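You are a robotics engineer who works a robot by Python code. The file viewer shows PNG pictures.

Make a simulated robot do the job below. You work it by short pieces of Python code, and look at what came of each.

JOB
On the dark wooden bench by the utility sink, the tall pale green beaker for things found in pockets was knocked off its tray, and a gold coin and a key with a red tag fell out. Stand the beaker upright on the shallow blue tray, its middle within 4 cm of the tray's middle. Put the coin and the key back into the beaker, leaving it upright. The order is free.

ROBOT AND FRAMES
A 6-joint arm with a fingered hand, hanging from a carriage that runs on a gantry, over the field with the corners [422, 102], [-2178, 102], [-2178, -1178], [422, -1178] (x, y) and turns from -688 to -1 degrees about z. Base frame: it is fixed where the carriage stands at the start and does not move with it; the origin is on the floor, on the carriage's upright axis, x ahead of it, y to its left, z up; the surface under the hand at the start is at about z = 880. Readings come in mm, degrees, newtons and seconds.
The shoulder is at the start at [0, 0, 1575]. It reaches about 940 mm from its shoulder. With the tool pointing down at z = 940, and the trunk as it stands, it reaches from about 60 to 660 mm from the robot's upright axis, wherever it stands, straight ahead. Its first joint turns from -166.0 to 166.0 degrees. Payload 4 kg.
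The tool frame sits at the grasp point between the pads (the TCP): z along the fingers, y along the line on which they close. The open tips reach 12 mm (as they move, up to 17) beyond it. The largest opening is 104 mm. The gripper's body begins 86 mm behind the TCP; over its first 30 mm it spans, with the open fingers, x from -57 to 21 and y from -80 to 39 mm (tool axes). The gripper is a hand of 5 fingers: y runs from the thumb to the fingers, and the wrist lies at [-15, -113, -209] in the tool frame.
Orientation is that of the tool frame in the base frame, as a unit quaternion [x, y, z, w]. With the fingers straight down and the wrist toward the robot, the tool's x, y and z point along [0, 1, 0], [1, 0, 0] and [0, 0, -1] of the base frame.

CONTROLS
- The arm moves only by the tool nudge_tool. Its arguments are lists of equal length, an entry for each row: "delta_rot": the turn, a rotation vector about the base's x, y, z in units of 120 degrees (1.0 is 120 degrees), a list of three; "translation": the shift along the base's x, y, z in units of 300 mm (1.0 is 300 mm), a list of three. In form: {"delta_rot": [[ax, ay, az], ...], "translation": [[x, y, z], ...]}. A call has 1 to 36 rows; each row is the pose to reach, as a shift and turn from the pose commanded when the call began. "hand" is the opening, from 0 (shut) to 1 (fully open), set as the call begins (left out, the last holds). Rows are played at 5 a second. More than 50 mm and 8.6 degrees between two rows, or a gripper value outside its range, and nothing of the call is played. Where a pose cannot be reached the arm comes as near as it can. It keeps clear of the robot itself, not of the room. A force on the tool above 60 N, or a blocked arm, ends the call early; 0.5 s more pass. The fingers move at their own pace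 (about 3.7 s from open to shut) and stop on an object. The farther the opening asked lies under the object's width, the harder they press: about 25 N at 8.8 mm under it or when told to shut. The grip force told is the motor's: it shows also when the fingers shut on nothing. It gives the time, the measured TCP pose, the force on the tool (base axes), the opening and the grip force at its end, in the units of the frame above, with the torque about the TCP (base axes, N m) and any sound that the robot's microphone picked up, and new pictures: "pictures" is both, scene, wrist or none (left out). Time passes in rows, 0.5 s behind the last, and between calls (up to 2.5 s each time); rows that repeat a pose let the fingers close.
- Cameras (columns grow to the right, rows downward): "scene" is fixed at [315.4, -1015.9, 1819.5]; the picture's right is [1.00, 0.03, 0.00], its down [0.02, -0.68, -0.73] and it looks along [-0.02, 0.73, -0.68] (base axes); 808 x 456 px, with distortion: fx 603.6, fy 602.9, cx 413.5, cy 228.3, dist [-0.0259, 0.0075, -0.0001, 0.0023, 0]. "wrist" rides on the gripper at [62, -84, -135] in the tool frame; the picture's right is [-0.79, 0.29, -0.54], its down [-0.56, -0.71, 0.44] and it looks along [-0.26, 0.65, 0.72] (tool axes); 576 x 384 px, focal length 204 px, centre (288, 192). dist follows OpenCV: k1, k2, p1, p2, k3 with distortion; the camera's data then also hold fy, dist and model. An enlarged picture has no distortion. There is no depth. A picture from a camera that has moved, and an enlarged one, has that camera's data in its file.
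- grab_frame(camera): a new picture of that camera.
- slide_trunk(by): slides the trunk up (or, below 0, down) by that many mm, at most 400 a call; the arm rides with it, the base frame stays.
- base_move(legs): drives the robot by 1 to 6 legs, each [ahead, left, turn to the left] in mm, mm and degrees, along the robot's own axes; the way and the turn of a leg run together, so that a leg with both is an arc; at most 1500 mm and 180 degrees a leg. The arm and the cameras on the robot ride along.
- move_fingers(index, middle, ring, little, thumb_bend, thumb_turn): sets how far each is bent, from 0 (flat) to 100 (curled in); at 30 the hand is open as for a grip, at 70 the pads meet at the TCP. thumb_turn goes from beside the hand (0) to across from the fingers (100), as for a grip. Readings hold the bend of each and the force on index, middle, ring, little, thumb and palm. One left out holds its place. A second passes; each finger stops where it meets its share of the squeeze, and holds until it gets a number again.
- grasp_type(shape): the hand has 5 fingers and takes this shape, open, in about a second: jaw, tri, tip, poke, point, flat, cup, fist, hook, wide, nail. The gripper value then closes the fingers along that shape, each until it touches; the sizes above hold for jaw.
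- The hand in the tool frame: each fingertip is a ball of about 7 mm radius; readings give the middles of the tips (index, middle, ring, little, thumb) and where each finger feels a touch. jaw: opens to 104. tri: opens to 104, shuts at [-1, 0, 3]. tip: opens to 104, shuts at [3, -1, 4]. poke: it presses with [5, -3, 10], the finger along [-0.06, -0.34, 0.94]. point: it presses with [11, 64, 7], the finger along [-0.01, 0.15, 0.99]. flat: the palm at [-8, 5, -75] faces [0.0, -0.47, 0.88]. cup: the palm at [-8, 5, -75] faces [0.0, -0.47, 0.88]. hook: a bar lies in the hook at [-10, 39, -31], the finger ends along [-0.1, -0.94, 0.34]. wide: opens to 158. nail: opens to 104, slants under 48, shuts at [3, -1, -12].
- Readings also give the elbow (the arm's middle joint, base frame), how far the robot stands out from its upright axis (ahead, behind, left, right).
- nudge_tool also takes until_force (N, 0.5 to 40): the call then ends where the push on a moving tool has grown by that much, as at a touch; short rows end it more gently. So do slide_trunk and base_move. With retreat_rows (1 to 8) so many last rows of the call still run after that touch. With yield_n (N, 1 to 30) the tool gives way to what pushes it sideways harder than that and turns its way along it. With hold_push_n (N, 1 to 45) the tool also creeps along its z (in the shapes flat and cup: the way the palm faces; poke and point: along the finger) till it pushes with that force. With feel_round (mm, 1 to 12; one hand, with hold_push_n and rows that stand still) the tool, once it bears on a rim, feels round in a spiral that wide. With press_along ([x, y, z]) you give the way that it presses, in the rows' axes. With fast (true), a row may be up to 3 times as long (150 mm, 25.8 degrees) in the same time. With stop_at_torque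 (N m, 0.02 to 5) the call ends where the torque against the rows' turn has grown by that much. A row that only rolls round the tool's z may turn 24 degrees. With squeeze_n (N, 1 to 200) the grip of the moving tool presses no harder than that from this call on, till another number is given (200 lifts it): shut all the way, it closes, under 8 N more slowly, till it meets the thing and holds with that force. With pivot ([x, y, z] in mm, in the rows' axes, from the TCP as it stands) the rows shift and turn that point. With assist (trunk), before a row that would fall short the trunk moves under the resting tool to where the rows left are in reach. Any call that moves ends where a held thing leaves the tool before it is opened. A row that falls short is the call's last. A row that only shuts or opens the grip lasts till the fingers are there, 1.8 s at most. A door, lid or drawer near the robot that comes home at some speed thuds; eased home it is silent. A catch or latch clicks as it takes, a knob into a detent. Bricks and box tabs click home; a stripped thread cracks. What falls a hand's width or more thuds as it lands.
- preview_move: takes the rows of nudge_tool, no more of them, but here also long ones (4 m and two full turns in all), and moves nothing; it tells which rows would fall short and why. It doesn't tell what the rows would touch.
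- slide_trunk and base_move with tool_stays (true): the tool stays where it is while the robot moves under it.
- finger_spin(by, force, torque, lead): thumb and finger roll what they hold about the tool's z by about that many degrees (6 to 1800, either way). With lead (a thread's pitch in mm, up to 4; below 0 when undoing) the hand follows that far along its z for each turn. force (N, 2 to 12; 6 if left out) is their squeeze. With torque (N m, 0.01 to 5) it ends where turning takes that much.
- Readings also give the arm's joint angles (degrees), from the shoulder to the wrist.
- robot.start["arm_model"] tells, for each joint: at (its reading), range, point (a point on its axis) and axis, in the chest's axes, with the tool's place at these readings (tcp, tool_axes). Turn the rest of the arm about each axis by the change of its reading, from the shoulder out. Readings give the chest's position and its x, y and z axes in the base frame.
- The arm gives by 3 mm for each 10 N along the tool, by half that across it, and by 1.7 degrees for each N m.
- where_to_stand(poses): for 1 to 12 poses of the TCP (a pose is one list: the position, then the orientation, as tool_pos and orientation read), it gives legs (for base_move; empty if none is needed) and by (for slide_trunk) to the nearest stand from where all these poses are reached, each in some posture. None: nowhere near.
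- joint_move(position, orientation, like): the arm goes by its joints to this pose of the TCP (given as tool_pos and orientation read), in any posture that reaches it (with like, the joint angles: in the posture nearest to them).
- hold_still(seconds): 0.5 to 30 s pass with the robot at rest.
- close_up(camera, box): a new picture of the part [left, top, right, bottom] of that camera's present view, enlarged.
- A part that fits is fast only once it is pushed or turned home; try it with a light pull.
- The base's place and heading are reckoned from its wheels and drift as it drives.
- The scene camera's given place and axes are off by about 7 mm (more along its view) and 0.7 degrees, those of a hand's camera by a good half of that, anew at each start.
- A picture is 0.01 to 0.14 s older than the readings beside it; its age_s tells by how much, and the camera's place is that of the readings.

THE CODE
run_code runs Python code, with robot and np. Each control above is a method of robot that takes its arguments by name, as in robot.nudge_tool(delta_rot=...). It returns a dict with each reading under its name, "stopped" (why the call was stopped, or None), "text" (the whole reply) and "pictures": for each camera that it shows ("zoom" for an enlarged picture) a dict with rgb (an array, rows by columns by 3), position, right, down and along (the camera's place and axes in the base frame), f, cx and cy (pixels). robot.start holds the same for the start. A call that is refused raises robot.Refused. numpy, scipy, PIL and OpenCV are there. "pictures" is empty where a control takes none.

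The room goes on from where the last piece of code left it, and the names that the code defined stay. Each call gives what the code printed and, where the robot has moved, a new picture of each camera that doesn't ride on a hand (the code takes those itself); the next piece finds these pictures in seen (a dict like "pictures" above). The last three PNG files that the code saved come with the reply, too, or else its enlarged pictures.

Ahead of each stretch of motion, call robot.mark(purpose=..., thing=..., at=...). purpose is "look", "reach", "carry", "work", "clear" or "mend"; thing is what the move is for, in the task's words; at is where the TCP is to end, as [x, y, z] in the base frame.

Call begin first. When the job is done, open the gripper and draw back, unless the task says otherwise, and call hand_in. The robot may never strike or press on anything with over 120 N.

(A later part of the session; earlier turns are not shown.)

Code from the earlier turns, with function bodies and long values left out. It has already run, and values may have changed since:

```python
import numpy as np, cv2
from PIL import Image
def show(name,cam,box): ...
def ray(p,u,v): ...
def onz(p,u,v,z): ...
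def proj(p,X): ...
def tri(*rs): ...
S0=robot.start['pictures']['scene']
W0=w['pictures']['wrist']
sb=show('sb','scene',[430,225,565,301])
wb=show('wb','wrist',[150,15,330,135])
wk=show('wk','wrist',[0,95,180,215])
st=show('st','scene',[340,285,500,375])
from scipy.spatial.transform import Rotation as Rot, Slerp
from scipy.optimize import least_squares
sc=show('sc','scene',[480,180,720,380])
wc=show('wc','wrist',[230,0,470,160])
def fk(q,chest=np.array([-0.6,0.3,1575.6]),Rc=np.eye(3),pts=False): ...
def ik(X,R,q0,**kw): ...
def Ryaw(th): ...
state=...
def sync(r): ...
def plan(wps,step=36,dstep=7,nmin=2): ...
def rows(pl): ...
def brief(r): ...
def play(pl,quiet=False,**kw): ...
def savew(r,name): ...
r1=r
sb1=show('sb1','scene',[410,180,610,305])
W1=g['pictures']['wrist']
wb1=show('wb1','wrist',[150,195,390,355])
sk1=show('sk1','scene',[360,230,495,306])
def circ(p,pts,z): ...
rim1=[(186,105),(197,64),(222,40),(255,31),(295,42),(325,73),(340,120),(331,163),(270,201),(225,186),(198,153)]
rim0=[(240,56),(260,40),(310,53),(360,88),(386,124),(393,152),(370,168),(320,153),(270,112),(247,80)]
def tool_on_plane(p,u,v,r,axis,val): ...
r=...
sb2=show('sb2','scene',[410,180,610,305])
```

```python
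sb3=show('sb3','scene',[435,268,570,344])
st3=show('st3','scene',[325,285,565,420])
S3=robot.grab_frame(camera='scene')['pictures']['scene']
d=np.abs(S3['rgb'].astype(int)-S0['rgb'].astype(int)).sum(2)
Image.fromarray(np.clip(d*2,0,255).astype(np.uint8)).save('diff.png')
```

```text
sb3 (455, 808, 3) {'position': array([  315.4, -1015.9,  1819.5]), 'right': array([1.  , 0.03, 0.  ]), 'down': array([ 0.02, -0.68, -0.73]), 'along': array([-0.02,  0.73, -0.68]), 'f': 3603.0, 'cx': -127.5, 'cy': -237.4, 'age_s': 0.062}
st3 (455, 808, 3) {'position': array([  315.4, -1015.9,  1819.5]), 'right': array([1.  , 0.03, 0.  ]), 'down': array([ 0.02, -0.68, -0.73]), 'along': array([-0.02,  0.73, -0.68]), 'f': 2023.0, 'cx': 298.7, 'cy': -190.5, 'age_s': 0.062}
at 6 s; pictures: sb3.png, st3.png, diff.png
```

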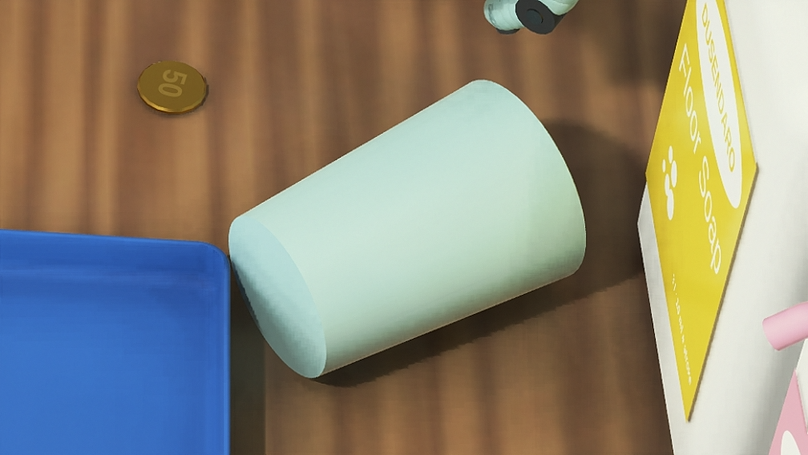

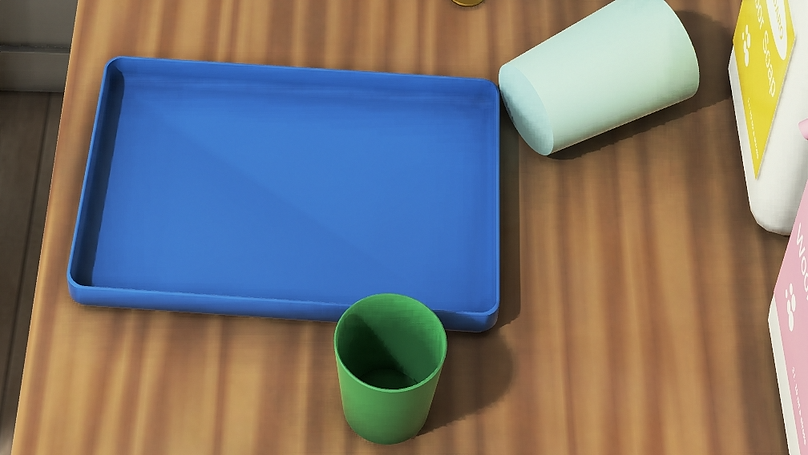

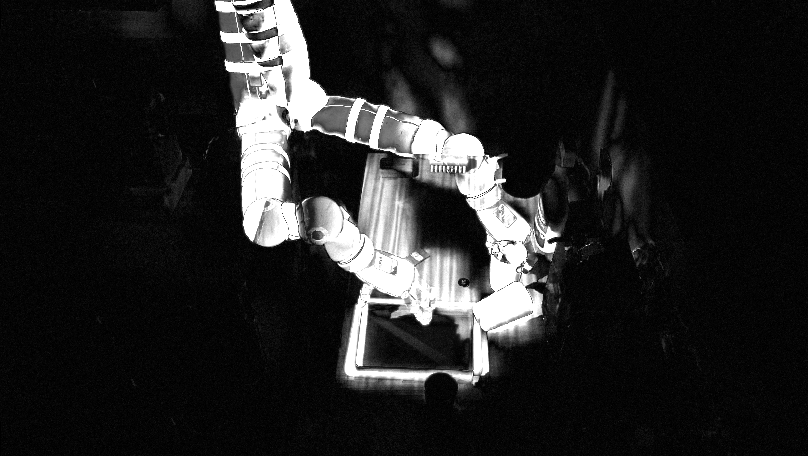

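```python
W2=r['pictures']['wrist'];r2=r
# scene camera correction (small rotation) from points measured by the wrist camera
obs=[(sb,(201.5,343),[402.3,-166.4,882.7]),(sk1,(361,106),onz(wk,204,32,886)),(sk1,(421,149),onz(wk,337,47,886)),(sk1,(139,285),onz(wk,280,368,883)),(sk1,(155,297),onz(wk,319,365,883))]
def corr(p,x):
    q=dict(p);Rm=Rot.from_rotvec(x[:3]).as_matrix()
    for k in ['right','down','along']: q[k]=Rm@p[k]
    q['position']=p['position']+x[3:6];return q
rimS=[(367,150),(400,102),(455,88),(520,100),(565,133),(581,175),(555,221),(490,239),(420,222),(380,186)]
def res(x):
    e=[]
    for p,uv,X in obs: e+=list((onz(corr(p,x),*uv,X[2])-X)[:2])
    for a,b in [((700,88),(502,274)),((115,70),(289,565)),((77,408),(578,695))]:
        e.append(tri(ray(corr(st,x),*a),ray(W0,b[0]/2,b[1]/2))[0][2]*0)
        e+=list(0.4*(onz(corr(st,x),*a,899)-onz(W0,b[0]/2,b[1]/2,899))[:2])
    P=np.array([onz(corr(sb,x),u,v,977.3)[:2] for u,v in rimS]);e+=list(.4*(np.linalg.norm(P-[483.4,-166.5],axis=1)-34.6))
    return np.r_[e,x[:3]/0.009,x[3:]/6]
xs=least_squares(res,np.zeros(6),x_scale=[.01]*3+[5]*3);XS=xs.x;print(np.degrees(XS[:3]),XS[3:],xs.fun)
C=lambda p:corr(p,XS)
for nm,a,b in [('lab bf',(273,265),(136,231)),('lab bn',(289,358),(223,305)),('lab tf',(298,168),(231,68)),('lab tn',(315,265),(343,184))]:
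    print(nm,tri(ray(C(sc),*a),ray(wc,*b)))
print('nozzle tip',tri(ray(C(sb1),546,227),ray(W1,884/2,285/2),ray(W2,1072/2,196/2)))
print('pump top',tri(ray(C(sb1),654,207),ray(W1,850/2,190/2),ray(W2,1026/2,78/2)))
basep=[(229,240),(240,216),(270,230),(300,275),(322,330),(325,365),(312,378),(280,355),(245,295)]
rimp=[(478,80),(520,100),(555,145),(580,205),(586,245),(576,272)]
def ring(c,a,rad,n=360):
    u=np.cross(a,[0.1,0.2,1.]) if abs(a[2])<.9 else np.cross(a,[1.,0,0]);u/=np.linalg.norm(u);v=np.cross(a,u);t=np.linspace(0,2*np.pi,n)
    return c+rad*(np.outer(np.cos(t),u)+np.outer(np.sin(t),v))
def lying(x):
    rb,rt,H=x[3:6];e=np.arctan((rt-rb)/H);a=np.array([np.cos(x[2])*np.cos(e),np.sin(x[2])*np.cos(e),np.sin(e)])
    return np.array([x[0],x[1],880+rb*np.cos(e)]),a,rb,rt,H
def dpoly(Q,pt):
    A=Q[:-1];B=Q[1:];t=np.clip(((pt-A)*(B-A)).sum(1)/((B-A)**2).sum(1),0,1);return np.linalg.norm(A+t[:,None]*(B-A)-pt,axis=1).min()
def res2(x):
    b,a,rb,rt,H=lying(x);p=C(sb3)
    Q1=proj(p,ring(b,a,rb));Q2=proj(p,ring(b+a*H,a,rt))
    return [dpoly(Q1,np.array(t)) for t in basep]+[dpoly(Q2,np.array(t)) for t in rimp]
f=least_squares(res2,[435,-280,.6,28,34.5,97],x_scale=[1,1,.02,1,1,1]);print(f.x,np.degrees(f.x[2]),f.fun)
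B0,A0,rb,rt,H=lying(f.x);print(B0,A0,B0+A0*H)
print('tray',[onz(C(st3),*a,899) for a in [(106,55),(499,80),(499,315),(66,285)]])
print('green cup',circ(C(st3),[(334,340),(388,293),(447,340),(395,391)],945),onz(C(st3),388,444,880))
```

```text
[ 0.03 -0.81  0.42] [ 0.1  10.64 -7.54] [ 0.44  0.19 -0.4  -0.25 -0.42  0.89 -0.58 -0.66  0.03 -0.    0.    1.07
  0.66  0.   -1.22  1.17  0.   -0.92 -0.53 -0.57 -0.69 -0.57 -0.1   0.33
  0.77  1.05  0.69  0.03 -0.65  0.06 -1.57  0.81  0.02  1.77 -1.26]
lab bf (array([ 548.4 , -239.84,  925.82]), [3.5, 3.5])
lab bn (array([ 551.5 , -331.32,  922.51]), [0.9, 0.9])
lab tf (array([ 552.12, -232.78, 1039.64]), [0.8, 0.8])
lab tn (array([ 551.83, -331.69, 1038.75]), [0.4, 0.4])
nozzle tip (array([ 523.7 , -283.18, 1116.32]), [1.5, 0.8, 2.2])
pump top (array([ 570.8 , -279.14, 1126.49]), [2.2, 0.9, 2.6])
[ 431.61 -277.5     0.53   27.99   34.82   94.12] 30.139616876265496 [0.99 0.44 0.9  0.62 0.29 0.2  0.27 0.19 0.83 0.06 0.06 0.27 0.33 0.21
 0.18]
[ 431.61 -277.5   907.92] [0.86 0.5  0.07] [ 512.79 -230.37  914.73]
tray [array([ 188.82, -241.44,  899.  ]), array([ 418.15, -249.52,  899.  ]), array([ 412.24, -407.62,  899.  ]), array([ 184.24, -399.37,  899.  ])]
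green cup (array([ 353.55, -454.9 ]), np.float64(27.6), np.float64(0.13)) [ 355.22 -473.38  880.  ]
at 6 s; pictures: none, as the robot has not moved
```

```python
def top(p,u,v,r,axis,val):
    X=np.array(r['tool_pos']);R=Rot.from_quat(r['orientation']).as_matrix()
    o,d=ray(p,u,v);o=R.T@(o-X);d=R.T@d
    return o+d*(val-o[axis])/d[axis]
for nm,uv,x in [('lit mcp',(330,50),-47),('lit pip',(374,122),-51),('lit dip',(404,162),-53),('lit tip',(430,187),-54.7),('ring pip',(430,90),-29),('ring dip',(445,140),-30),('th ip',(128,55),0),('th tip',(110,90),0)]:
    print(nm,top(C(st),*uv,robot.start,0,x))
for nm,uv,x in [('mid mcp',(472,130),-9),('mid pip',(510,215),-9.6),('mid dip',(505,258),-9.6),('mid tip',(491,276),-9.6),('ring pip curled',(422,215),-29),('ring dip',(382,198),-27)]:
    print(nm,top(C(sb1),*uv,r1,0,x))
for nm,uv,x in [('mid mcp',(465,215),-9),('mid pip',(484,293),-9.6),('mid dip',(462,322),-9.6),('mid tip',(438,325),-9.6)]:
    print('closed52',nm,top(C(sb2),*uv,r2,0,x))
def chain(pts,rad,n=4):
    out=[]
    for i in range(len(pts)-1):
        for t in np.linspace(0,1,n): out.append(np.r_[np.array(pts[i])*(1-t)+np.array(pts[i+1])*t,rad[i]*(1-t)+rad[i+1]*t])
    return out
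def handjaw(op=104):
    d=(104-op)/2;S=[]
    for x,dz,dy in [(11,0,0),(-10,0,1),(-30,-4,1),(-53,-20,-4)]:
        S+=chain([(x,58+dy-d,3+dz),(x,63+dy-d*.8,-14+dz),(x,61+dy*2-d*.5,-38+dz*.7),(x*.9,28+dy,-72+dz*.3)],[8,10,12,13])
    S+=chain([(0,-59+d,2),(0,-55+d*.5,-22),(0,-45,-52),(0,-45,-100)],[8,11,14,22])
    for x in [5,-15,-38]: S+=chain([(x,20,-82),(x*.7-4,-40,-125)],[17,22])
    S+=chain([(-15,-50,-130),(-15,-113,-209)],[36,45]);S.append(np.array([62,-84,-135,28.]))
    return np.array(S)
def dbox(P,lo_,hi_):
    q=np.maximum(np.array(lo_)-P,P-np.array(hi_));return np.linalg.norm(np.maximum(q,0),axis=1)+np.minimum(q.max(1),0)
OBS={'can':([551,-345,880],[700,-221,1060]),'nozzle':([518,-296,1108],[585,-267,1140]),'pinkcan':([548,-500,880],[700,-375,1060]),'spray':([555,-75,880],[630,20,1160]),'table':([0,-900,800],[800,300,880]),'green':([325,-484,880],[383,-425,950]),'washer':([485,-105,880],[540,-50,905]),'tray':([186,-405,880],[418,-245,900])}
def clear(X,R,S,obs=None):
    P=X+S[:,:3]@R.T
    return {k:round(float((dbox(P,*v)-S[:,3]).min())) for k,v in OBS.items() if obs is None or k in obs}
def graspR(lam,rho=0):
    y=np.cross(A0,[0,0,1.]);y/=np.linalg.norm(y);z=np.cross(A0,y)
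    R=np.array([A0,y,z]).T
    return R@Rot.from_euler('x',rho,degrees=True).as_matrix()@Rot.from_euler('y',-lam,degrees=True).as_matrix()
print(graspR(25))
for lam in [15,20,25,30]:
    for s_ in [50,56,62]:
        R=graspR(lam);X=B0+A0*s_+[0,0,-4]
        S=handjaw(88);Sc=handjaw(62)
        low=((Sc[:,:3]@R.T)@A0-Sc[:,3]).min()+s_
        print(lam,s_,clear(X,R,S),'lowest over base',round(low))
```

```text
lit mcp [-47.    23.21 -73.95]
lit pip [-51.    38.19 -42.92]
lit dip [-53.    48.61 -24.95]
lit tip [-54.7   57.68 -14.21]
ring pip [-29.    56.6  -34.17]
ring dip [-30.    62.48  -9.04]
th ip [  0.   -49.8  -12.71]
th tip [  0.   -57.02   6.74]
mid mcp [ -9.    34.88 -78.98]
mid pip [ -9.6   63.43 -38.32]
mid dip [-9.6  65.71 -9.34]
mid tip [-9.6  60.48  7.  ]
ring pip curled [-29.    25.46 -30.5 ]
ring dip [-27.     1.47 -26.72]
closed52 mid mcp [ -9.    37.01 -78.69]
closed52 mid pip [ -9.6   55.81 -33.88]
closed52 mid dip [-9.6  47.22 -6.22]
closed52 mid tip [-9.6  34.3   4.61]
[[ 0.81  0.5  -0.31]
 [ 0.47 -0.86 -0.18]
 [-0.36  0.   -0.93]]
15 50 {'can': 20, 'nozzle': 75, 'pinkcan': 72, 'spray': 50, 'table': 15, 'green': 121, 'washer': 98, 'tray': 40} lowest over base -5
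15 56 {'can': 15, 'nozzle': 74, 'pinkcan': 72, 'spray': 44, 'table': 15, 'green': 126, 'washer': 94, 'tray': 46} lowest over base 1
15 62 {'can': 10, 'nozzle': 73, 'pinkcan': 72, 'spray': 39, 'table': 15, 'green': 132, 'washer': 90, 'tray': 51} lowest over base 7
20 50 {'can': 18, 'nozzle': 75, 'pinkcan': 72, 'spray': 41, 'table': 14, 'green': 124, 'washer': 90, 'tray': 40} lowest over base -2
20 56 {'can': 12, 'nozzle': 74, 'pinkcan': 72, 'spray': 35, 'table': 14, 'green': 130, 'washer': 90, 'tray': 46} lowest over base 4
20 62 {'can': 7, 'nozzle': 74, 'pinkcan': 72, 'spray': 30, 'table': 15, 'green': 135, 'washer': 89, 'tray': 51} lowest over base 10
25 50 {'can': 15, 'nozzle': 76, 'pinkcan': 72, 'spray': 32, 'table': 13, 'green': 127, 'washer': 81, 'tray': 40} lowest over base 1
25 56 {'can': 10, 'nozzle': 76, 'pinkcan': 72, 'spray': 27, 'table': 13, 'green': 133, 'washer': 81, 'tray': 45} lowest over base 7
25 62 {'can': 5, 'nozzle': 76, 'pinkcan': 72, 'spray': 22, 'table': 14, 'green': 138, 'washer': 81, 'tray': 51} lowest over base 13
30 50 {'can': 13, 'nozzle': 79, 'pinkcan': 72, 'spray': 25, 'table': 12, 'green': 130, 'washer': 71, 'tray': 40} lowest over base 5
30 56 {'can': 8, 'nozzle': 79, 'pinkcan': 72, 'spray': 20, 'table': 12, 'green': 136, 'washer': 70, 'tray': 45} lowest over base 11
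30 62 {'can': 2, 'nozzle': 80, 'pinkcan': 72, 'spray': 15, 'table': 13, 'green': 141, 'washer': 71, 'tray': 51} lowest over base 17
at 6 s; pictures: none, as the robot has not moved
```

```python
print('spray base',[onz(W2,u/2,v/2,885)[:2] for u,v in [(0,327),(100,348),(220,356),(290,345),(312,320)]],[onz(C(sb1),u,v,885)[:2] for u,v in [(490,205),(505,245),(540,265)]])
OBS['spray']=([562,-75,880],[630,30,1160])
for rho in [0,-8,8]:
  for lam in [25,28,31]:
    for s_ in [52,56]:
        R=graspR(lam,rho);X=B0+A0*s_+3*graspR(0,rho)[:,2]
        S=handjaw(88);Sc=handjaw(62)
        low=((Sc[:,:3]@R.T)@A0-Sc[:,3]).min()+s_
        print(rho,lam,s_,clear(X,R,S,['can','spray','table','washer']),'low',round(low),ik(X,R,r2['joint angles']))
def align(a,b):
    v=np.cross(a,b);return Rot.from_rotvec(v/np.linalg.norm(v)*np.arctan2(np.linalg.norm(v),a@b)).as_matrix()
Rz=lambda d:Rot.from_euler('z',d,degrees=True).as_matrix()
for rho in [0,-8,8]:
  Rg=graspR(28,rho);Xg=B0+A0*55;qg,_=ik(Xg,Rg,r2['joint angles'])
  for az in [-75,-60,-45,-30,-15,0,15]:
    Rp=Rz(az)@align(A0,np.array([0,0,1.]))@Rg
    q,e=ik(np.array([301,-324,938.]),Rp,qg);print(rho,az,q.round(0),round(e,1),[p.round(0) for p in fk(q,pts=True)[2][3:]])
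```

```text
spray base [array([568.  ,  16.96]), array([562.2 ,  -8.19]), array([562.32, -43.82]), array([571.07, -68.88]), array([587.05, -77.49])] [array([562.6 , -23.25]), array([567.79, -57.88]), array([586.77, -73.9 ])]
0 25 52 {'can': 13, 'spray': 34, 'table': 14, 'washer': 82} low 3 (array([  7.39,  36.45,   0.  ,  21.97,  51.84, -34.19,   5.89]), 1.3469629506994668e-13)
0 25 56 {'can': 10, 'spray': 30, 'table': 14, 'washer': 82} low 7 (array([  7.17,  38.02,   0.  ,  18.8 ,  51.14, -33.28,   7.48]), 2.2923182539116203e-12)
0 28 52 {'can': 12, 'spray': 29, 'table': 13, 'washer': 76} low 5 (array([  6.99,  42.71,   0.  ,   8.01,  50.23, -29.61,  10.41]), 3.6463105031358007)
0 28 56 {'can': 8, 'spray': 26, 'table': 14, 'washer': 76} low 9 (array([  6.79,  42.86,   0.  ,   8.01,  50.09, -29.7 ,  10.56]), 4.978504115651805)
0 31 52 {'can': 10, 'spray': 25, 'table': 13, 'washer': 69} low 7 (array([  6.49,  42.8 ,   0.  ,   7.82,  51.49, -29.66,   8.6 ]), 10.628023356643753)
0 31 56 {'can': 7, 'spray': 21, 'table': 13, 'washer': 69} low 11 (array([  6.29,  42.94,   0.  ,   7.83,  51.34, -29.75,   8.75]), 11.956786973033195)
-8 25 52 {'can': 16, 'spray': 29, 'table': 12, 'washer': 68} low 3 (array([  4.66,  40.09,   0.  ,   8.94,  53.27, -23.01,  16.39]), 0.18591497284135258)
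-8 25 56 {'can': 12, 'spray': 25, 'table': 12, 'washer': 68} low 7 (array([  4.48,  40.27,   0.  ,   8.93,  53.13, -23.13,  16.48]), 1.5122701672864542)
-8 28 52 {'can': 14, 'spray': 24, 'table': 12, 'washer': 62} low 5 (array([  4.3 ,  40.32,   0.  ,   8.74,  54.35, -23.46,  14.56]), 7.232477675423942)
-8 28 56 {'can': 11, 'spray': 20, 'table': 12, 'washer': 62} low 9 (array([  4.12,  40.49,   0.  ,   8.73,  54.21, -23.58,  14.65]), 8.555402289255154)
-8 31 52 {'can': 13, 'spray': 20, 'table': 12, 'washer': 56} low 7 (array([  3.94,  40.5 ,   0.  ,   8.56,  55.41, -23.83,  12.74]), 14.334333283816719)
-8 31 56 {'can': 9, 'spray': 16, 'table': 12, 'washer': 56} low 11 (array([  3.76,  40.68,   0.  ,   8.55,  55.26, -23.95,  12.83]), 15.65385606050928)
8 25 52 {'can': 11, 'spray': 41, 'table': 7, 'washer': 95} low 3 (array([ 10.43,  39.09,   0.  ,  20.38,  47.38, -40.74,   2.88]), 4.922391634222701e-13)
8 25 56 {'can': 8, 'spray': 38, 'table': 7, 'washer': 95} low 7 (array([ 10.24,  40.74,   0.  ,  17.02,  46.43, -39.65,   4.6 ]), 5.320326277262973e-13)
8 28 52 {'can': 10, 'spray': 37, 'table': 7, 'washer': 89} low 5 (array([  9.97,  44.83,   0.  ,   7.54,  45.63, -35.89,   6.68]), 3.758484253052641)
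8 28 56 {'can': 6, 'spray': 33, 'table': 7, 'washer': 88} low 9 (array([  9.75,  44.95,   0.  ,   7.55,  45.49, -35.95,   6.89]), 5.073361437443066)
8 31 52 {'can': 7, 'spray': 32, 'table': 6, 'washer': 82} low 7 (array([  9.29,  44.85,   0.  ,   7.31,  47.14, -35.64,   4.81]), 10.405280018670437)
8 31 56 {'can': 3, 'spray': 29, 'table': 7, 'washer': 82} low 11 (array([  9.08,  44.98,   0.  ,   7.33,  46.99, -35.7 ,   5.02]), 11.719562440102427)
0 -75 [  8.   1.   0.  57.  68. -12. 104.] 0.0 [array([  43.,   -6., 1200.]), array([ 230.,  -33., 1039.]), array([ 245., -108., 1023.]), array([ 250., -173.,  997.])]
0 -60 [20. -9.  0. 71. 45. -3. 94.] 0.0 [array([ -21.,    8., 1199.]), array([ 165.,  -61., 1049.]), array([ 191., -130., 1023.]), array([ 213., -191.,  997.])]
0 -45 [ 45. -14.   0.  77.   9.   4.  77.] 0.0 [array([ -37.,   37., 1201.]), array([ 105., -107., 1058.]), array([ 145., -165., 1023.]), array([ 182., -219.,  997.])]
0 -30 [ 72. -10.   0.  73. -29.   1.  59.] 0.0 [array([  -9.,   27., 1199.]), array([  54., -165., 1054.]), array([ 109., -211., 1023.]), array([ 158., -253.,  997.])]
0 -15 [ 85.  -0.   0.  61. -53.  -5.  47.] 0.0 [array([   3.,  -35., 1200.]), array([  20., -230., 1046.]), array([  86., -265., 1023.]), array([ 145., -292.,  997.])]
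0 0 [ 89.  14.   0.  39. -68. -11.  35.] 0.0 [array([   2., -127., 1220.]), array([   5., -300., 1041.]), array([  78., -322., 1023.]), array([ 142., -334.,  997.])]
0 15 [ 88.  31.   0.  10. -71. -16.  18.] 13.8 [array([   8., -223., 1271.]), array([  13., -353., 1059.]), array([  87., -367., 1039.]), array([ 151., -364., 1010.])]
-8 -75 [  6.   8.   0.  46.  75. -16. 110.] 0.0 [array([  90.,   -9., 1209.]), array([ 267.,  -26., 1035.]), array([ 276., -103., 1023.]), array([ 272., -167.,  997.])]
-8 -60 [13. -4.  0. 64. 59. -8. 99.] 0.0 [array([   9.,   -2., 1198.]), array([ 199.,  -44., 1043.]), array([ 219., -117., 1023.]), array([ 232., -180.,  997.])]
-8 -45 [ 31. -12.   0.  75.  30.   1.  87.] 0.0 [array([ -37.,   22., 1200.]), array([ 137.,  -81., 1054.]), array([ 168., -145., 1023.]), array([ 198., -203.,  997.])]
-8 -30 [ 59. -13.   0.  76. -10.   4.  67.] 0.0 [array([ -25.,   41., 1201.]), array([  80., -133., 1057.]), array([ 127., -185., 1023.]), array([ 170., -234.,  997.])]
-8 -15 [ 79.  -6.   0.  68. -42.  -2.  53.] 0.0 [array([  -1.,    2., 1198.]), array([  36., -194., 1050.]), array([  97., -235., 1023.]), array([ 151., -271.,  997.])]
-8 0 [ 88.   6.   0.  52. -61.  -8.  42.] 0.0 [array([   3.,  -74., 1205.]), array([  11., -262., 1043.]), array([  81., -291., 1023.]), array([ 142., -312.,  997.])]
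-8 15 [ 89.  28.   0.  11. -70. -10.  20.] 1.0 [array([   4., -208., 1261.]), array([   6., -333., 1045.]), array([  80., -348., 1024.]), array([ 145., -352.,  998.])]
8 -75 [13. -5.  0. 65. 57. -7. 99.] 0.0 [array([   5.,   -1., 1198.]), array([ 195.,  -46., 1044.]), array([ 216., -118., 1023.]), array([ 230., -182.,  997.])]
8 -60 [ 32. -12.   0.  75.  28.   2.  86.] 0.0 [array([ -38.,   24., 1200.]), array([ 133.,  -84., 1055.]), array([ 165., -147., 1023.]), array([ 195., -205.,  997.])]
8 -45 [ 61. -13.   0.  76. -13.   4.  66.] 0.0 [array([ -23.,   40., 1201.]), array([  76., -137., 1057.]), array([ 124., -188., 1023.]), array([ 168., -236.,  997.])]
8 -30 [ 80.  -5.   0.  67. -44.  -2.  52.] 0.0 [array([  -0.,   -2., 1198.]), array([  34., -199., 1050.]), array([  95., -239., 1023.]), array([ 150., -273.,  997.])]
8 -15 [ 88.   7.   0.  51. -62.  -9.  41.] 0.0 [array([   3.,  -80., 1206.]), array([  10., -267., 1043.]), array([  80., -295., 1023.]), array([ 142., -314.,  997.])]
8 0 [ 89.  28.   0.  11. -70. -11.  20.] 2.6 [array([   4., -210., 1262.]), array([   7., -335., 1047.]), array([  81., -351., 1026.]), array([ 145., -354.,  999.])]
8 15 [ 87.  33.   0.   8. -72. -21.  17.] 26.8 [array([  14., -237., 1282.]), array([  22., -371., 1072.]), array([  97., -382., 1054.]), array([ 159., -374., 1022.])]
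at 6 s; pictures: none, as the robot has not moved
```

```python
Rg=graspR(28,-4);Xg=B0+A0*54+3*graspR(0,-4)[:,2]
Xpre=Xg-16*np.array([A0[0],A0[1],0])+[0,0,105]
pl=plan([([476,-195,998],Slerp([0,1],Rot.from_matrix([state['R'],Rg]))(.35).as_matrix()),(Xpre,Rg)],step=24,dstep=6)
for X,R in pl: print(X,clear(X,R,handjaw(104),['can','spray','nozzle']))
print(Xg,robot.preview_move(**rows(pl))['text'])
```

```text
[ 481.84 -172.14  970.85] {'can': 12, 'nozzle': 70, 'spray': 79}
[ 478.94 -182.74  986.92] {'can': 7, 'nozzle': 57, 'spray': 72}
[ 475.94 -195.26  998.12] {'can': 8, 'nozzle': 47, 'spray': 62}
[ 473.14 -208.52 1003.89] {'can': 11, 'nozzle': 38, 'spray': 53}
[ 470.46 -222.41 1008.6 ] {'can': 15, 'nozzle': 32, 'spray': 45}
[ 467.93 -236.96 1011.96] {'can': 18, 'nozzle': 23, 'spray': 40}
[ 465.8  -250.67 1013.59] {'can': 21, 'nozzle': 15, 'spray': 38}
[ 464.68 -258.54 1013.84] {'can': 23, 'nozzle': 11, 'spray': 40}
[ 478.48 -250.53  908.84] every row is in reach
fingertips at the last pose, as now bent (base frame): [[487.0, -285.0, 1009.0], [471.0, -292.0, 1017.0], [457.0, -249.0, 1074.0], [445.0, -252.0, 1086.0], [446.0, -230.0, 1009.0]]
at 6 s; pictures: scene
```

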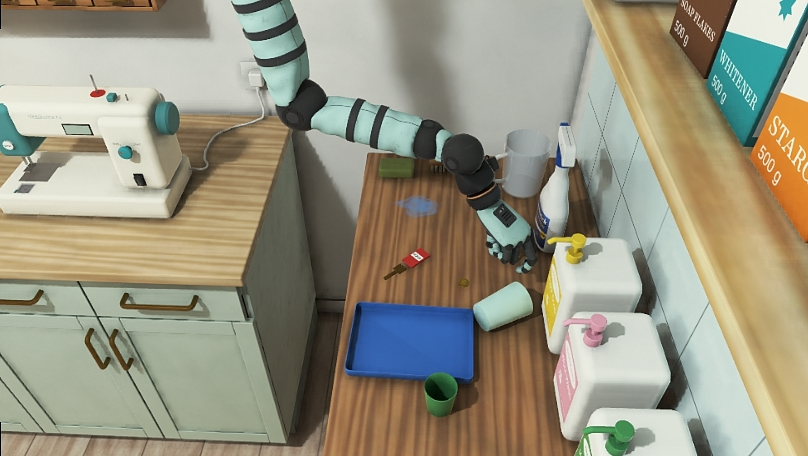

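```python
Xpre=Xg-20*np.array([A0[0],A0[1],0])+[0,0,78]
pl=plan([([466,-192,984],Slerp([0,1],Rot.from_matrix([state['R'],Rg]))(.33).as_matrix()),(Xpre,Rg)],step=20,dstep=5)
for X,R in pl: print(X,clear(X,R,handjaw(104),['can','spray','nozzle']))
robot.mark(purpose='mend',thing='tall pale green beaker, tipped on its side',at=Xg.tolist())
r=play(pl,quiet=True);brief(r)
if r['stopped'] is None:
    r=robot.grasp_type(shape='jaw');print(r['text']);r3=r
W3=savew(robot.grab_frame(camera='wrist'),'w1')
sb4=show('sb4','scene',[410,215,610,340])
```

```text
[ 479.08 -171.02  966.98] {'can': 15, 'nozzle': 75, 'spray': 83}
[ 471.67 -179.64  977.02] {'can': 15, 'nozzle': 68, 'spray': 81}
[ 466.4  -190.08  983.65] {'can': 17, 'nozzle': 63, 'spray': 76}
[ 464.65 -201.42  984.86] {'can': 19, 'nozzle': 59, 'spray': 67}
[ 463.3  -213.51  985.68] {'can': 21, 'nozzle': 52, 'spray': 58}
[ 462.27 -226.36  986.27] {'can': 23, 'nozzle': 46, 'spray': 50}
[ 461.59 -240.02  986.65] {'can': 25, 'nozzle': 40, 'spray': 44}
[ 461.28 -253.02  986.82] {'can': 26, 'nozzle': 35, 'spray': 43}
[ 461.23 -260.54  986.84] {'can': 26, 'nozzle': 34, 'spray': 43}
{'stopped': None, 'time_s': 8.3, 'tool_pos': [460.0, -261.1, 988.1], 'orientation': [0.946, 0.247, -0.193, 0.086], 'wrist_force': [-1.0, -0.3, 0.6], 'grip_width': 52.5, 'gripper_force': 0.2, 'finger forces': [0.0, 0.0, 0.0, 0.0, 0.0, 0.1], 'fingertips': [[8.7, 34.5, 3.5], [-10.1, 32.6, 4.2], [-26.0, -6.6, -54.7], [-41.7, -9.5, -62.1], [-0.2, -33.8, 2.8]], 'joint angles': [5.2, 27.8, 0.0, 52.3, 72.4, -41.1, -20.8]}
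time_s: 9.2
tool_pos: [461.2, -262.6, 987.2]
orientation: [0.947, 0.244, -0.192, 0.085]
wrist_force: [0.0, -0.5, -0.3]
moment: [0.0, 0.03, 0.01]
grip_width: 103.2
gripper_force: 0.1
shape: jaw
bend: [30.0, 31.0, 37.0, 40.0, 30.0, 98.0]
finger forces: [0.0, 0.0, 0.1, 0.0, 0.0, 0.0]
fingertips: [[11.7, 58.0, 2.7], [-10.6, 58.6, 3.8], [-30.2, 50.8, 2.6], [-52.4, 45.6, -13.8], [0.5, -59.1, 1.9]]
joint angles: [5.1, 28.2, 0.0, 51.4, 72.5, -41.1, -20.2]
elbow: [210.3, -17.8, 1261.3]
trunk travel left (down, up): [-526.0, 72.0]
robot x, y, heading: [2.6, 0.3, 0.1]
stands out: [532.0, 94.0, 94.0, 332.0]
chest position: [-0.6, 0.3, 1575.6]
chest axes: [[1.0, 0.0, 0.0], [0.0, 1.0, 0.0], [0.0, 0.0, 1.0]]
sb4 (455, 808, 3) {'position': array([  315.4, -1015.9,  1819.5]), 'right': array([1.  , 0.03, 0.  ]), 'down': array([ 0.02, -0.68, -0.73]), 'along': array([-0.02,  0.73, -0.68]), 'f': 2193.0, 'cx': 53.0, 'cy': 48.2, 'age_s': 0.084}
at 9 s; pictures: scene, w1.png, sb4.png
```

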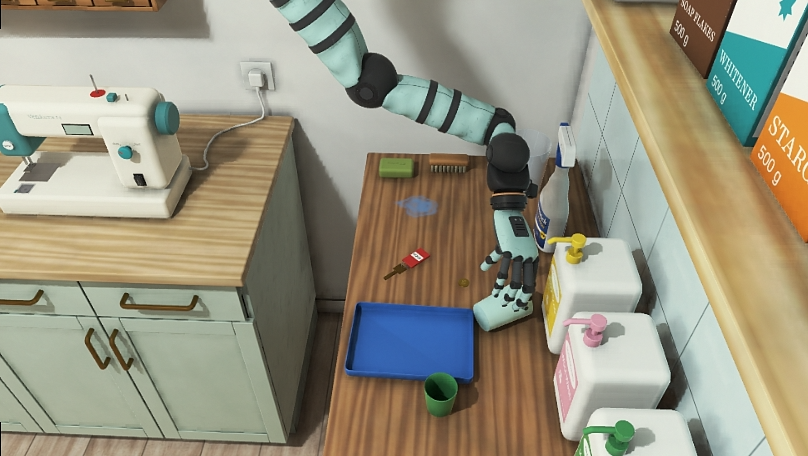

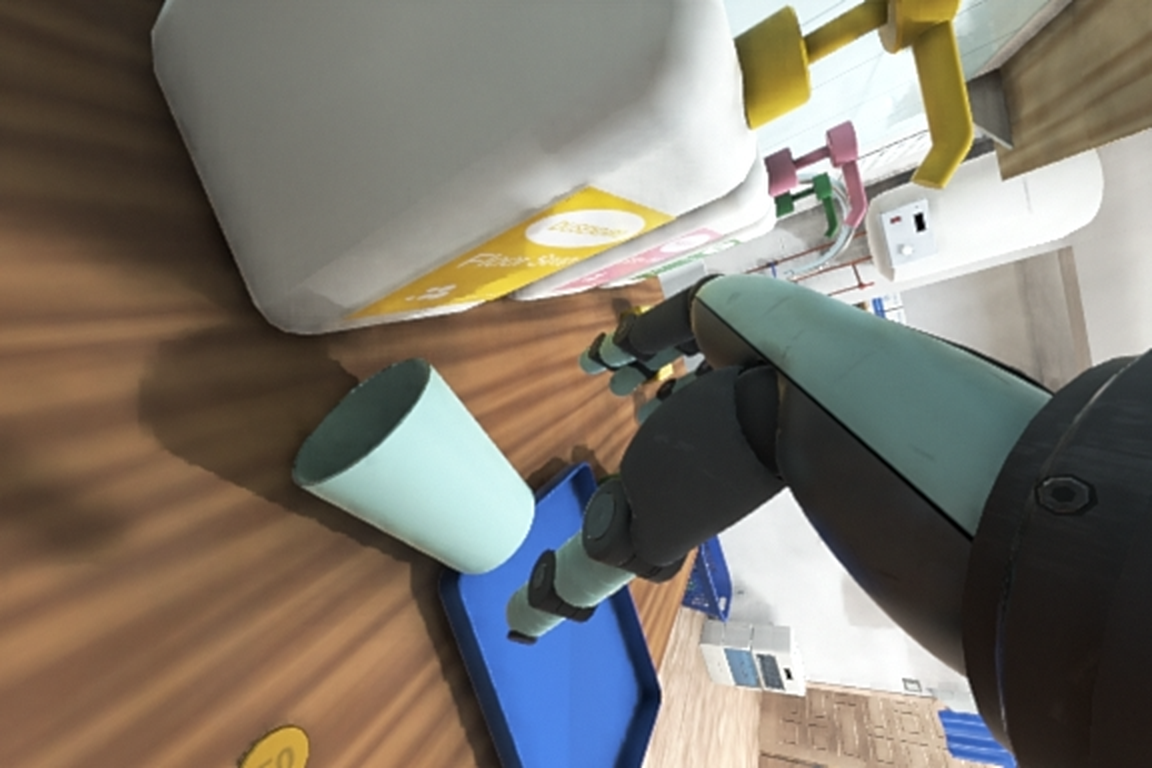

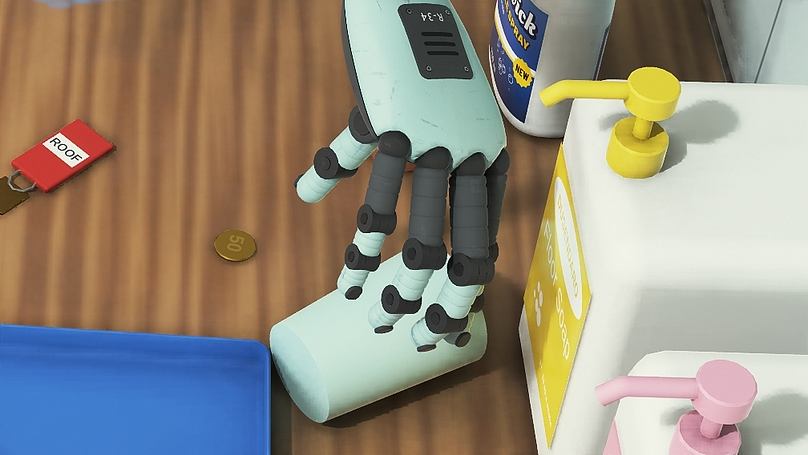

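```python
def overlay(p,curves,name,sc=2):
    im=cv2.resize(p['rgb'],None,fx=sc,fy=sc,interpolation=cv2.INTER_CUBIC).copy()
    for c in curves:
        q=proj(p,np.array(c))*sc
        if len(q)==1: cv2.circle(im,tuple(int(v) for v in q[0]),3,(255,0,255),-1)
        else: cv2.polylines(im,[q.round().astype(np.int32)],False,(255,0,0),1,cv2.LINE_AA)
    Image.fromarray(im).save(name+'.png')
wb3=robot.close_up(camera='wrist',box=[110,150,350,310])['pictures']['zoom']
overlay(wb3,[ring(B0,A0,rb),ring(B0+A0*H,A0,rt),[[551,-221,880],[551,-345,880]],[[551,-221,880],[700,-221,880]]],'ov')
for dz in [30,40,50]:
    ch=np.array([-0.6,0.3,1575.6-dz]);q,e=ik(Xg,Rg,r3['joint angles'],chest=ch);print(dz,q,e)
    for az in [-60,-45,-30]:
        Rp=Rz(az)@align(A0,np.array([0,0,1.]))@Rg
        for zz in [938,1000]: print('  ',az,zz,ik(np.array([301,-324,zz]),Rp,q,chest=ch))
```

```text
30 [  4.45  35.46   0.    27.32  60.74 -34.39  -0.39] 2.4291023842937807e-13
   -60 938 (array([15.81, -9.52,  0.  , 77.25, 53.28, -9.41, 91.39]), 4.618798402452293e-13)
   -60 1000 (array([ 15.24, -13.02,   0.  ,  93.29,  56.21, -16.8 ,  80.97]), 7.346555738437156e-13)
   -45 938 (array([ 37.69, -15.66,   0.  ,  84.45,  20.02,  -2.16,  79.93]), 4.1668904817684386e-12)
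   -45 1000 (array([ 37.45, -19.27,   0.  ,  99.08,  20.74, -12.52,  76.13]), 1.4737875268507998e-13)
   -30 938 (array([ 65.88, -14.22,   0.  ,  83.32, -19.91,  -2.44,  64.72]), 3.588152566520814e-13)
   -30 1000 (array([ 66.12, -17.79,   0.  ,  98.  , -20.66, -12.89,  68.55]), 3.023195086800662e-13)
40 [  4.27  33.98   0.    32.4   63.13 -36.16  -4.25] 2.6740532698362864e-12
   -60 938 (array([ 15.73, -10.27,   0.  ,  80.09,  53.65, -10.68,  89.69]), 1.8185651312896584e-13)
   -60 1000 (array([ 15.12, -13.36,   0.  ,  95.59,  56.83, -17.9 ,  79.27]), 4.070002583489617e-13)
   -45 938 (array([ 37.68, -16.37,   0.  ,  86.99,  20.06,  -3.88,  79.31]), 3.7570868173417053e-13)
   -45 1000 (array([ 37.38, -19.68,   0.  , 101.22,  20.95, -14.15,  75.51]), 1.4004926736567296e-13)
   -30 938 (array([ 65.9 , -14.93,   0.  ,  85.88, -19.97,  -4.18,  65.35]), 1.1104787226224438e-12)
   -30 1000 (array([ 66.19, -18.19,   0.  , 100.15, -20.87, -14.53,  69.18]), 1.2896528733601587e-13)
50 [  4.12  32.96   0.    36.52  65.34 -37.56  -7.7 ] 3.976803179025689e-13
   -60 938 (array([ 15.65, -10.93,   0.  ,  82.82,  54.05, -11.92,  88.01]), 4.825512180881574e-13)
   -60 1000 (array([ 15.  , -13.64,   0.  ,  97.83,  57.5 , -18.98,  77.53]), 1.868573019055541e-12)
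   -45 938 (array([ 37.65, -17.04,   0.  ,  89.46,  20.14,  -5.58,  78.7 ]), 5.285310467942002e-13)
   -45 1000 (array([ 37.3 , -20.04,   0.  , 103.32,  21.2 , -15.76,  74.87]), 4.933319519097996e-13)
   -30 938 (array([ 65.92, -15.59,   0.  ,  88.35, -20.04,  -5.89,  65.97]), 9.545470179491834e-13)
   -30 1000 (array([ 66.26, -18.54,   0.  , 102.24, -21.12, -16.16,  69.81]), 4.591325658469751e-13)
at 9 s; pictures: ov.png
```

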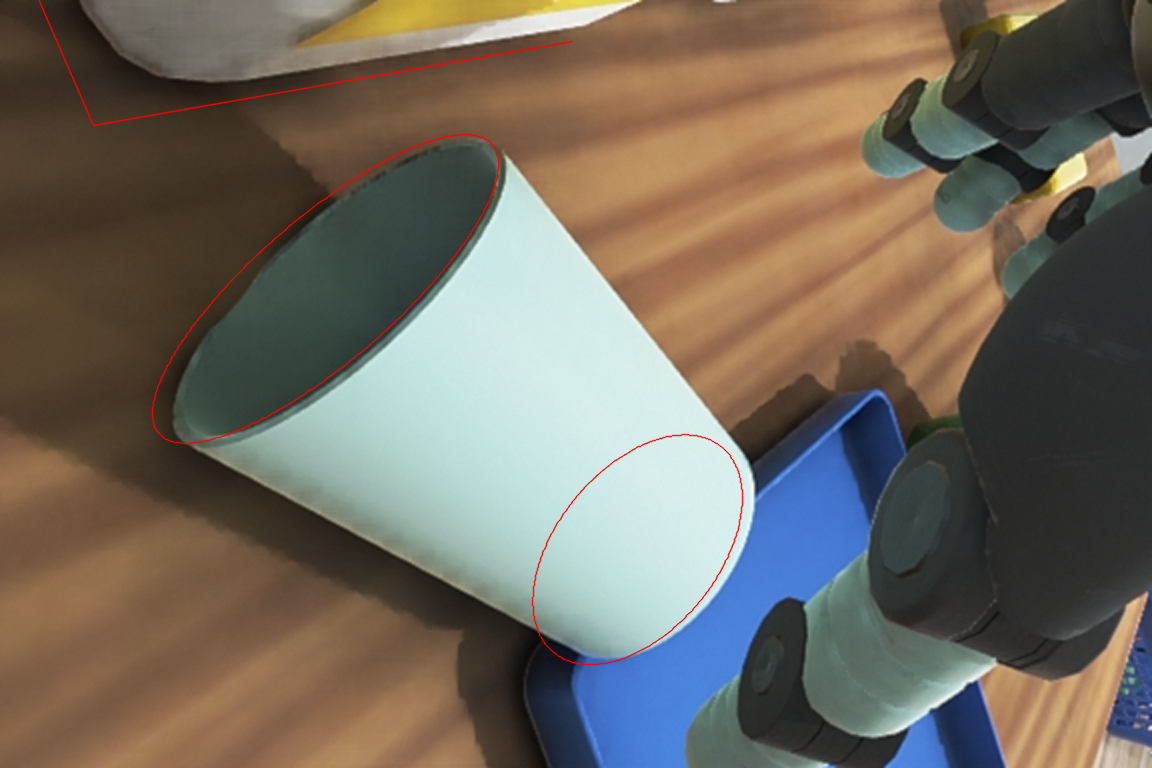

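```python
Xg=Xg+[-0.5,-0.5,1]
robot.mark(purpose='mend',thing='tall pale green beaker, tipped on its side',at=Xg.tolist())
r=robot.slide_trunk(by=-30);brief(r);print(r['chest position']);state['X']=state['X']+[0,0,r['chest position'][2]-1575.6]
if r['stopped'] is None:
    pl=plan([(Xg+[-7,-4,20],None),(Xg,None)],step=10)
    pv=robot.preview_move(**rows(pl));print(pv['text']);print((Xg+np.array(r['fingertips'])@Rg.T).round(1))
    r=play(pl,hand=0.86,until_force=4,pictures='wrist');W4=savew(r,'w1')
sb4=show('sb4','scene',[410,235,610,360])
```

```text
{'stopped': None, 'time_s': 10.2, 'tool_pos': [461.9, -261.1, 957.7], 'orientation': [0.947, 0.244, -0.192, 0.085], 'wrist_force': [0.3, 0.0, 0.6], 'grip_width': 102.8, 'gripper_force': 0.0, 'finger forces': [0.0, 0.0, 0.1, 0.0, 0.1, 0.0], 'fingertips': [[11.3, 56.1, 4.1], [-9.9, 59.3, 4.0], [-31.1, 59.0, -0.3], [-53.5, 51.7, -16.8], [0.5, -59.1, 1.9]], 'joint angles': [5.1, 28.1, 0.0, 51.8, 72.6, -41.1, -20.4]}
[0.2, 0.1, 1544.7]
every row is in reach
fingertips at the last pose, as now bent (base frame): [[513.0, -297.0, 907.0], [498.0, -308.0, 916.0], [482.0, -316.0, 928.0], [466.0, -316.0, 952.0], [448.0, -201.0, 905.0]]
[[ 513.7 -295.7  905.4]
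 [ 498.2 -307.6  914.3]
 [ 482.3 -315.4  926.8]
 [ 465.8 -314.5  950.3]
 [ 448.4 -200.2  903.8]]
time_s: 12.6
tool_pos: [478.1, -251.1, 912.2]
orientation: [0.947, 0.244, -0.192, 0.086]
wrist_force: [0.1, 0.8, 0.3]
moment: [-0.03, -0.01, 0.01]
grip_width: 87.5
gripper_force: 0.1
shape: jaw
bend: [36.0, 36.0, 35.0, 37.0, 37.0, 98.0]
finger forces: [0.0, 0.0, 0.0, 0.1, 0.1, 0.0]
fingertips: [[9.9, 52.4, 4.7], [-9.5, 52.1, 4.1], [-31.0, 51.7, -0.3], [-52.6, 48.2, -14.9], [0.1, -52.3, 2.7]]
joint angles: [4.4, 34.7, 0.0, 29.7, 62.0, -35.3, -2.2]
elbow: [243.8, -16.8, 1253.9]
joints allow a turn about the tool's z of: [0.0, -110.0]
trunk travel left (down, up): [-496.0, 102.0]
robot x, y, heading: [2.6, 0.3, 0.1]
stands out: [548.0, 94.0, 94.0, 323.0]
chest position: [0.2, 0.1, 1544.7]
chest axes: [[1.0, 0.0, 0.0], [0.0, 1.0, 0.0], [0.0, 0.0, 1.0]]
sb4 (455, 808, 3) {'position': array([  315.4, -1015.9,  1819.5]), 'right': array([1.  , 0.03, 0.  ]), 'down': array([ 0.02, -0.68, -0.73]), 'along': array([-0.02,  0.73, -0.68]), 'f': 2190.1, 'cx': 53.4, 'cy': -24.4, 'age_s': 0.074}
at 13 s; pictures: scene, w1.png, sb4.png
```

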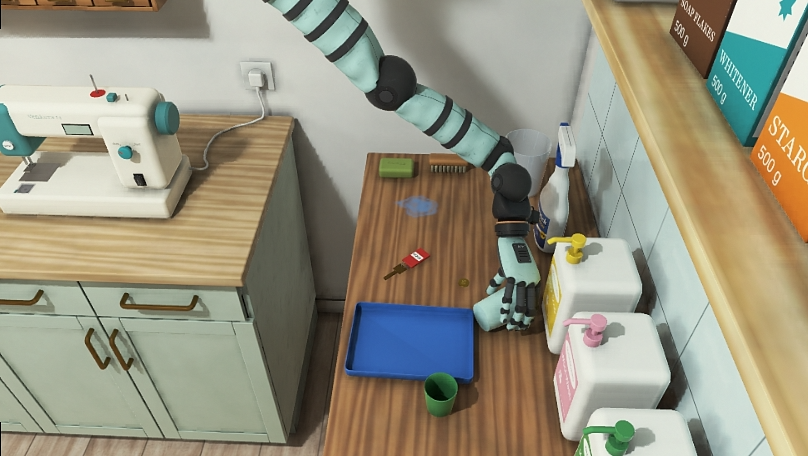

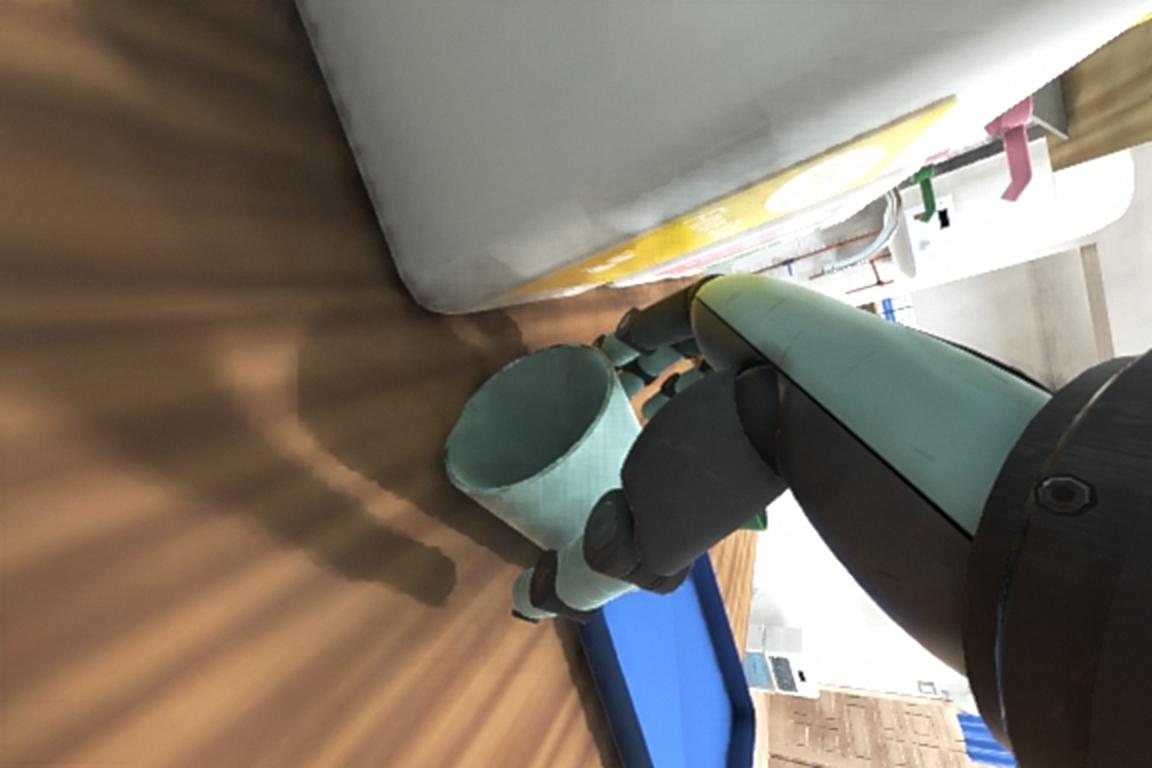

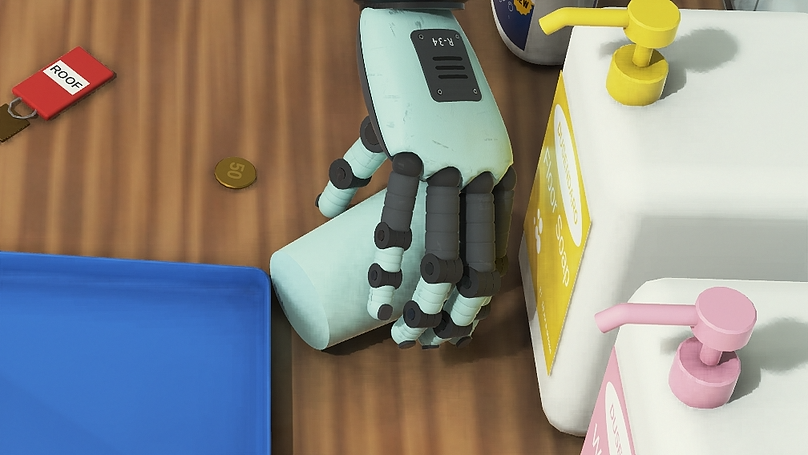

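```python
X=state['X'];R=state['R']
pl=[(X+[0,0,-1.2],R)]+[(X+[0,0,-2.2],R)]*6
r=play(pl,hand=0.45,squeeze_n=12,pictures='wrist');W5=savew(r,'w1');r5=r
sb4=show('sb4','scene',[410,235,610,360])
```

```text
time_s: 14.3
tool_pos: [477.8, -252.4, 909.1]
orientation: [0.947, 0.244, -0.192, 0.085]
wrist_force: [-0.3, -0.3, 0.2]
mean force: [-0.03, 0.2, 0.47]
moment: [0.0, 0.0, -0.02]
grip_width: 53.4
gripper_force: 12.0
shape: jaw
bend: [49.0, 49.0, 50.0, 54.0, 50.0, 100.0]
finger forces: [5.8, 3.6, 2.3, 0.0, 11.2, 0.1]
fingertips: [[9.1, 35.3, 3.9], [-9.2, 35.1, 3.9], [-29.4, 33.0, 0.4], [-49.6, 29.0, -12.6], [0.4, -34.9, 2.7]]
touch: [[8.2, 30.0, 3.2], [-10.2, 29.6, 3.5], [-26.8, 29.2, 2.7], -, [1.5, -30.5, 3.6]]
joint angles: [4.5, 35.3, 0.0, 27.8, 61.1, -34.7, -0.9]
elbow: [247.2, -19.7, 1257.5]
joints allow a turn about the tool's z of: [0.0, -110.0]
trunk travel left (down, up): [-496.0, 102.0]
robot x, y, heading: [2.6, 0.3, 0.1]
stands out: [548.0, 94.0, 94.0, 312.0]
chest position: [0.2, 0.1, 1544.7]
chest axes: [[1.0, 0.0, 0.0], [0.0, 1.0, 0.0], [0.0, 0.0, 1.0]]
sb4 (455, 808, 3) {'position': array([  315.4, -1015.9,  1819.5]), 'right': array([1.  , 0.03, 0.  ]), 'down': array([ 0.02, -0.68, -0.73]), 'along': array([-0.02,  0.73, -0.68]), 'f': 2190.1, 'cx': 53.4, 'cy': -24.4, 'age_s': 0.11}
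at 14 s; pictures: scene, w1.png, sb4.png
```

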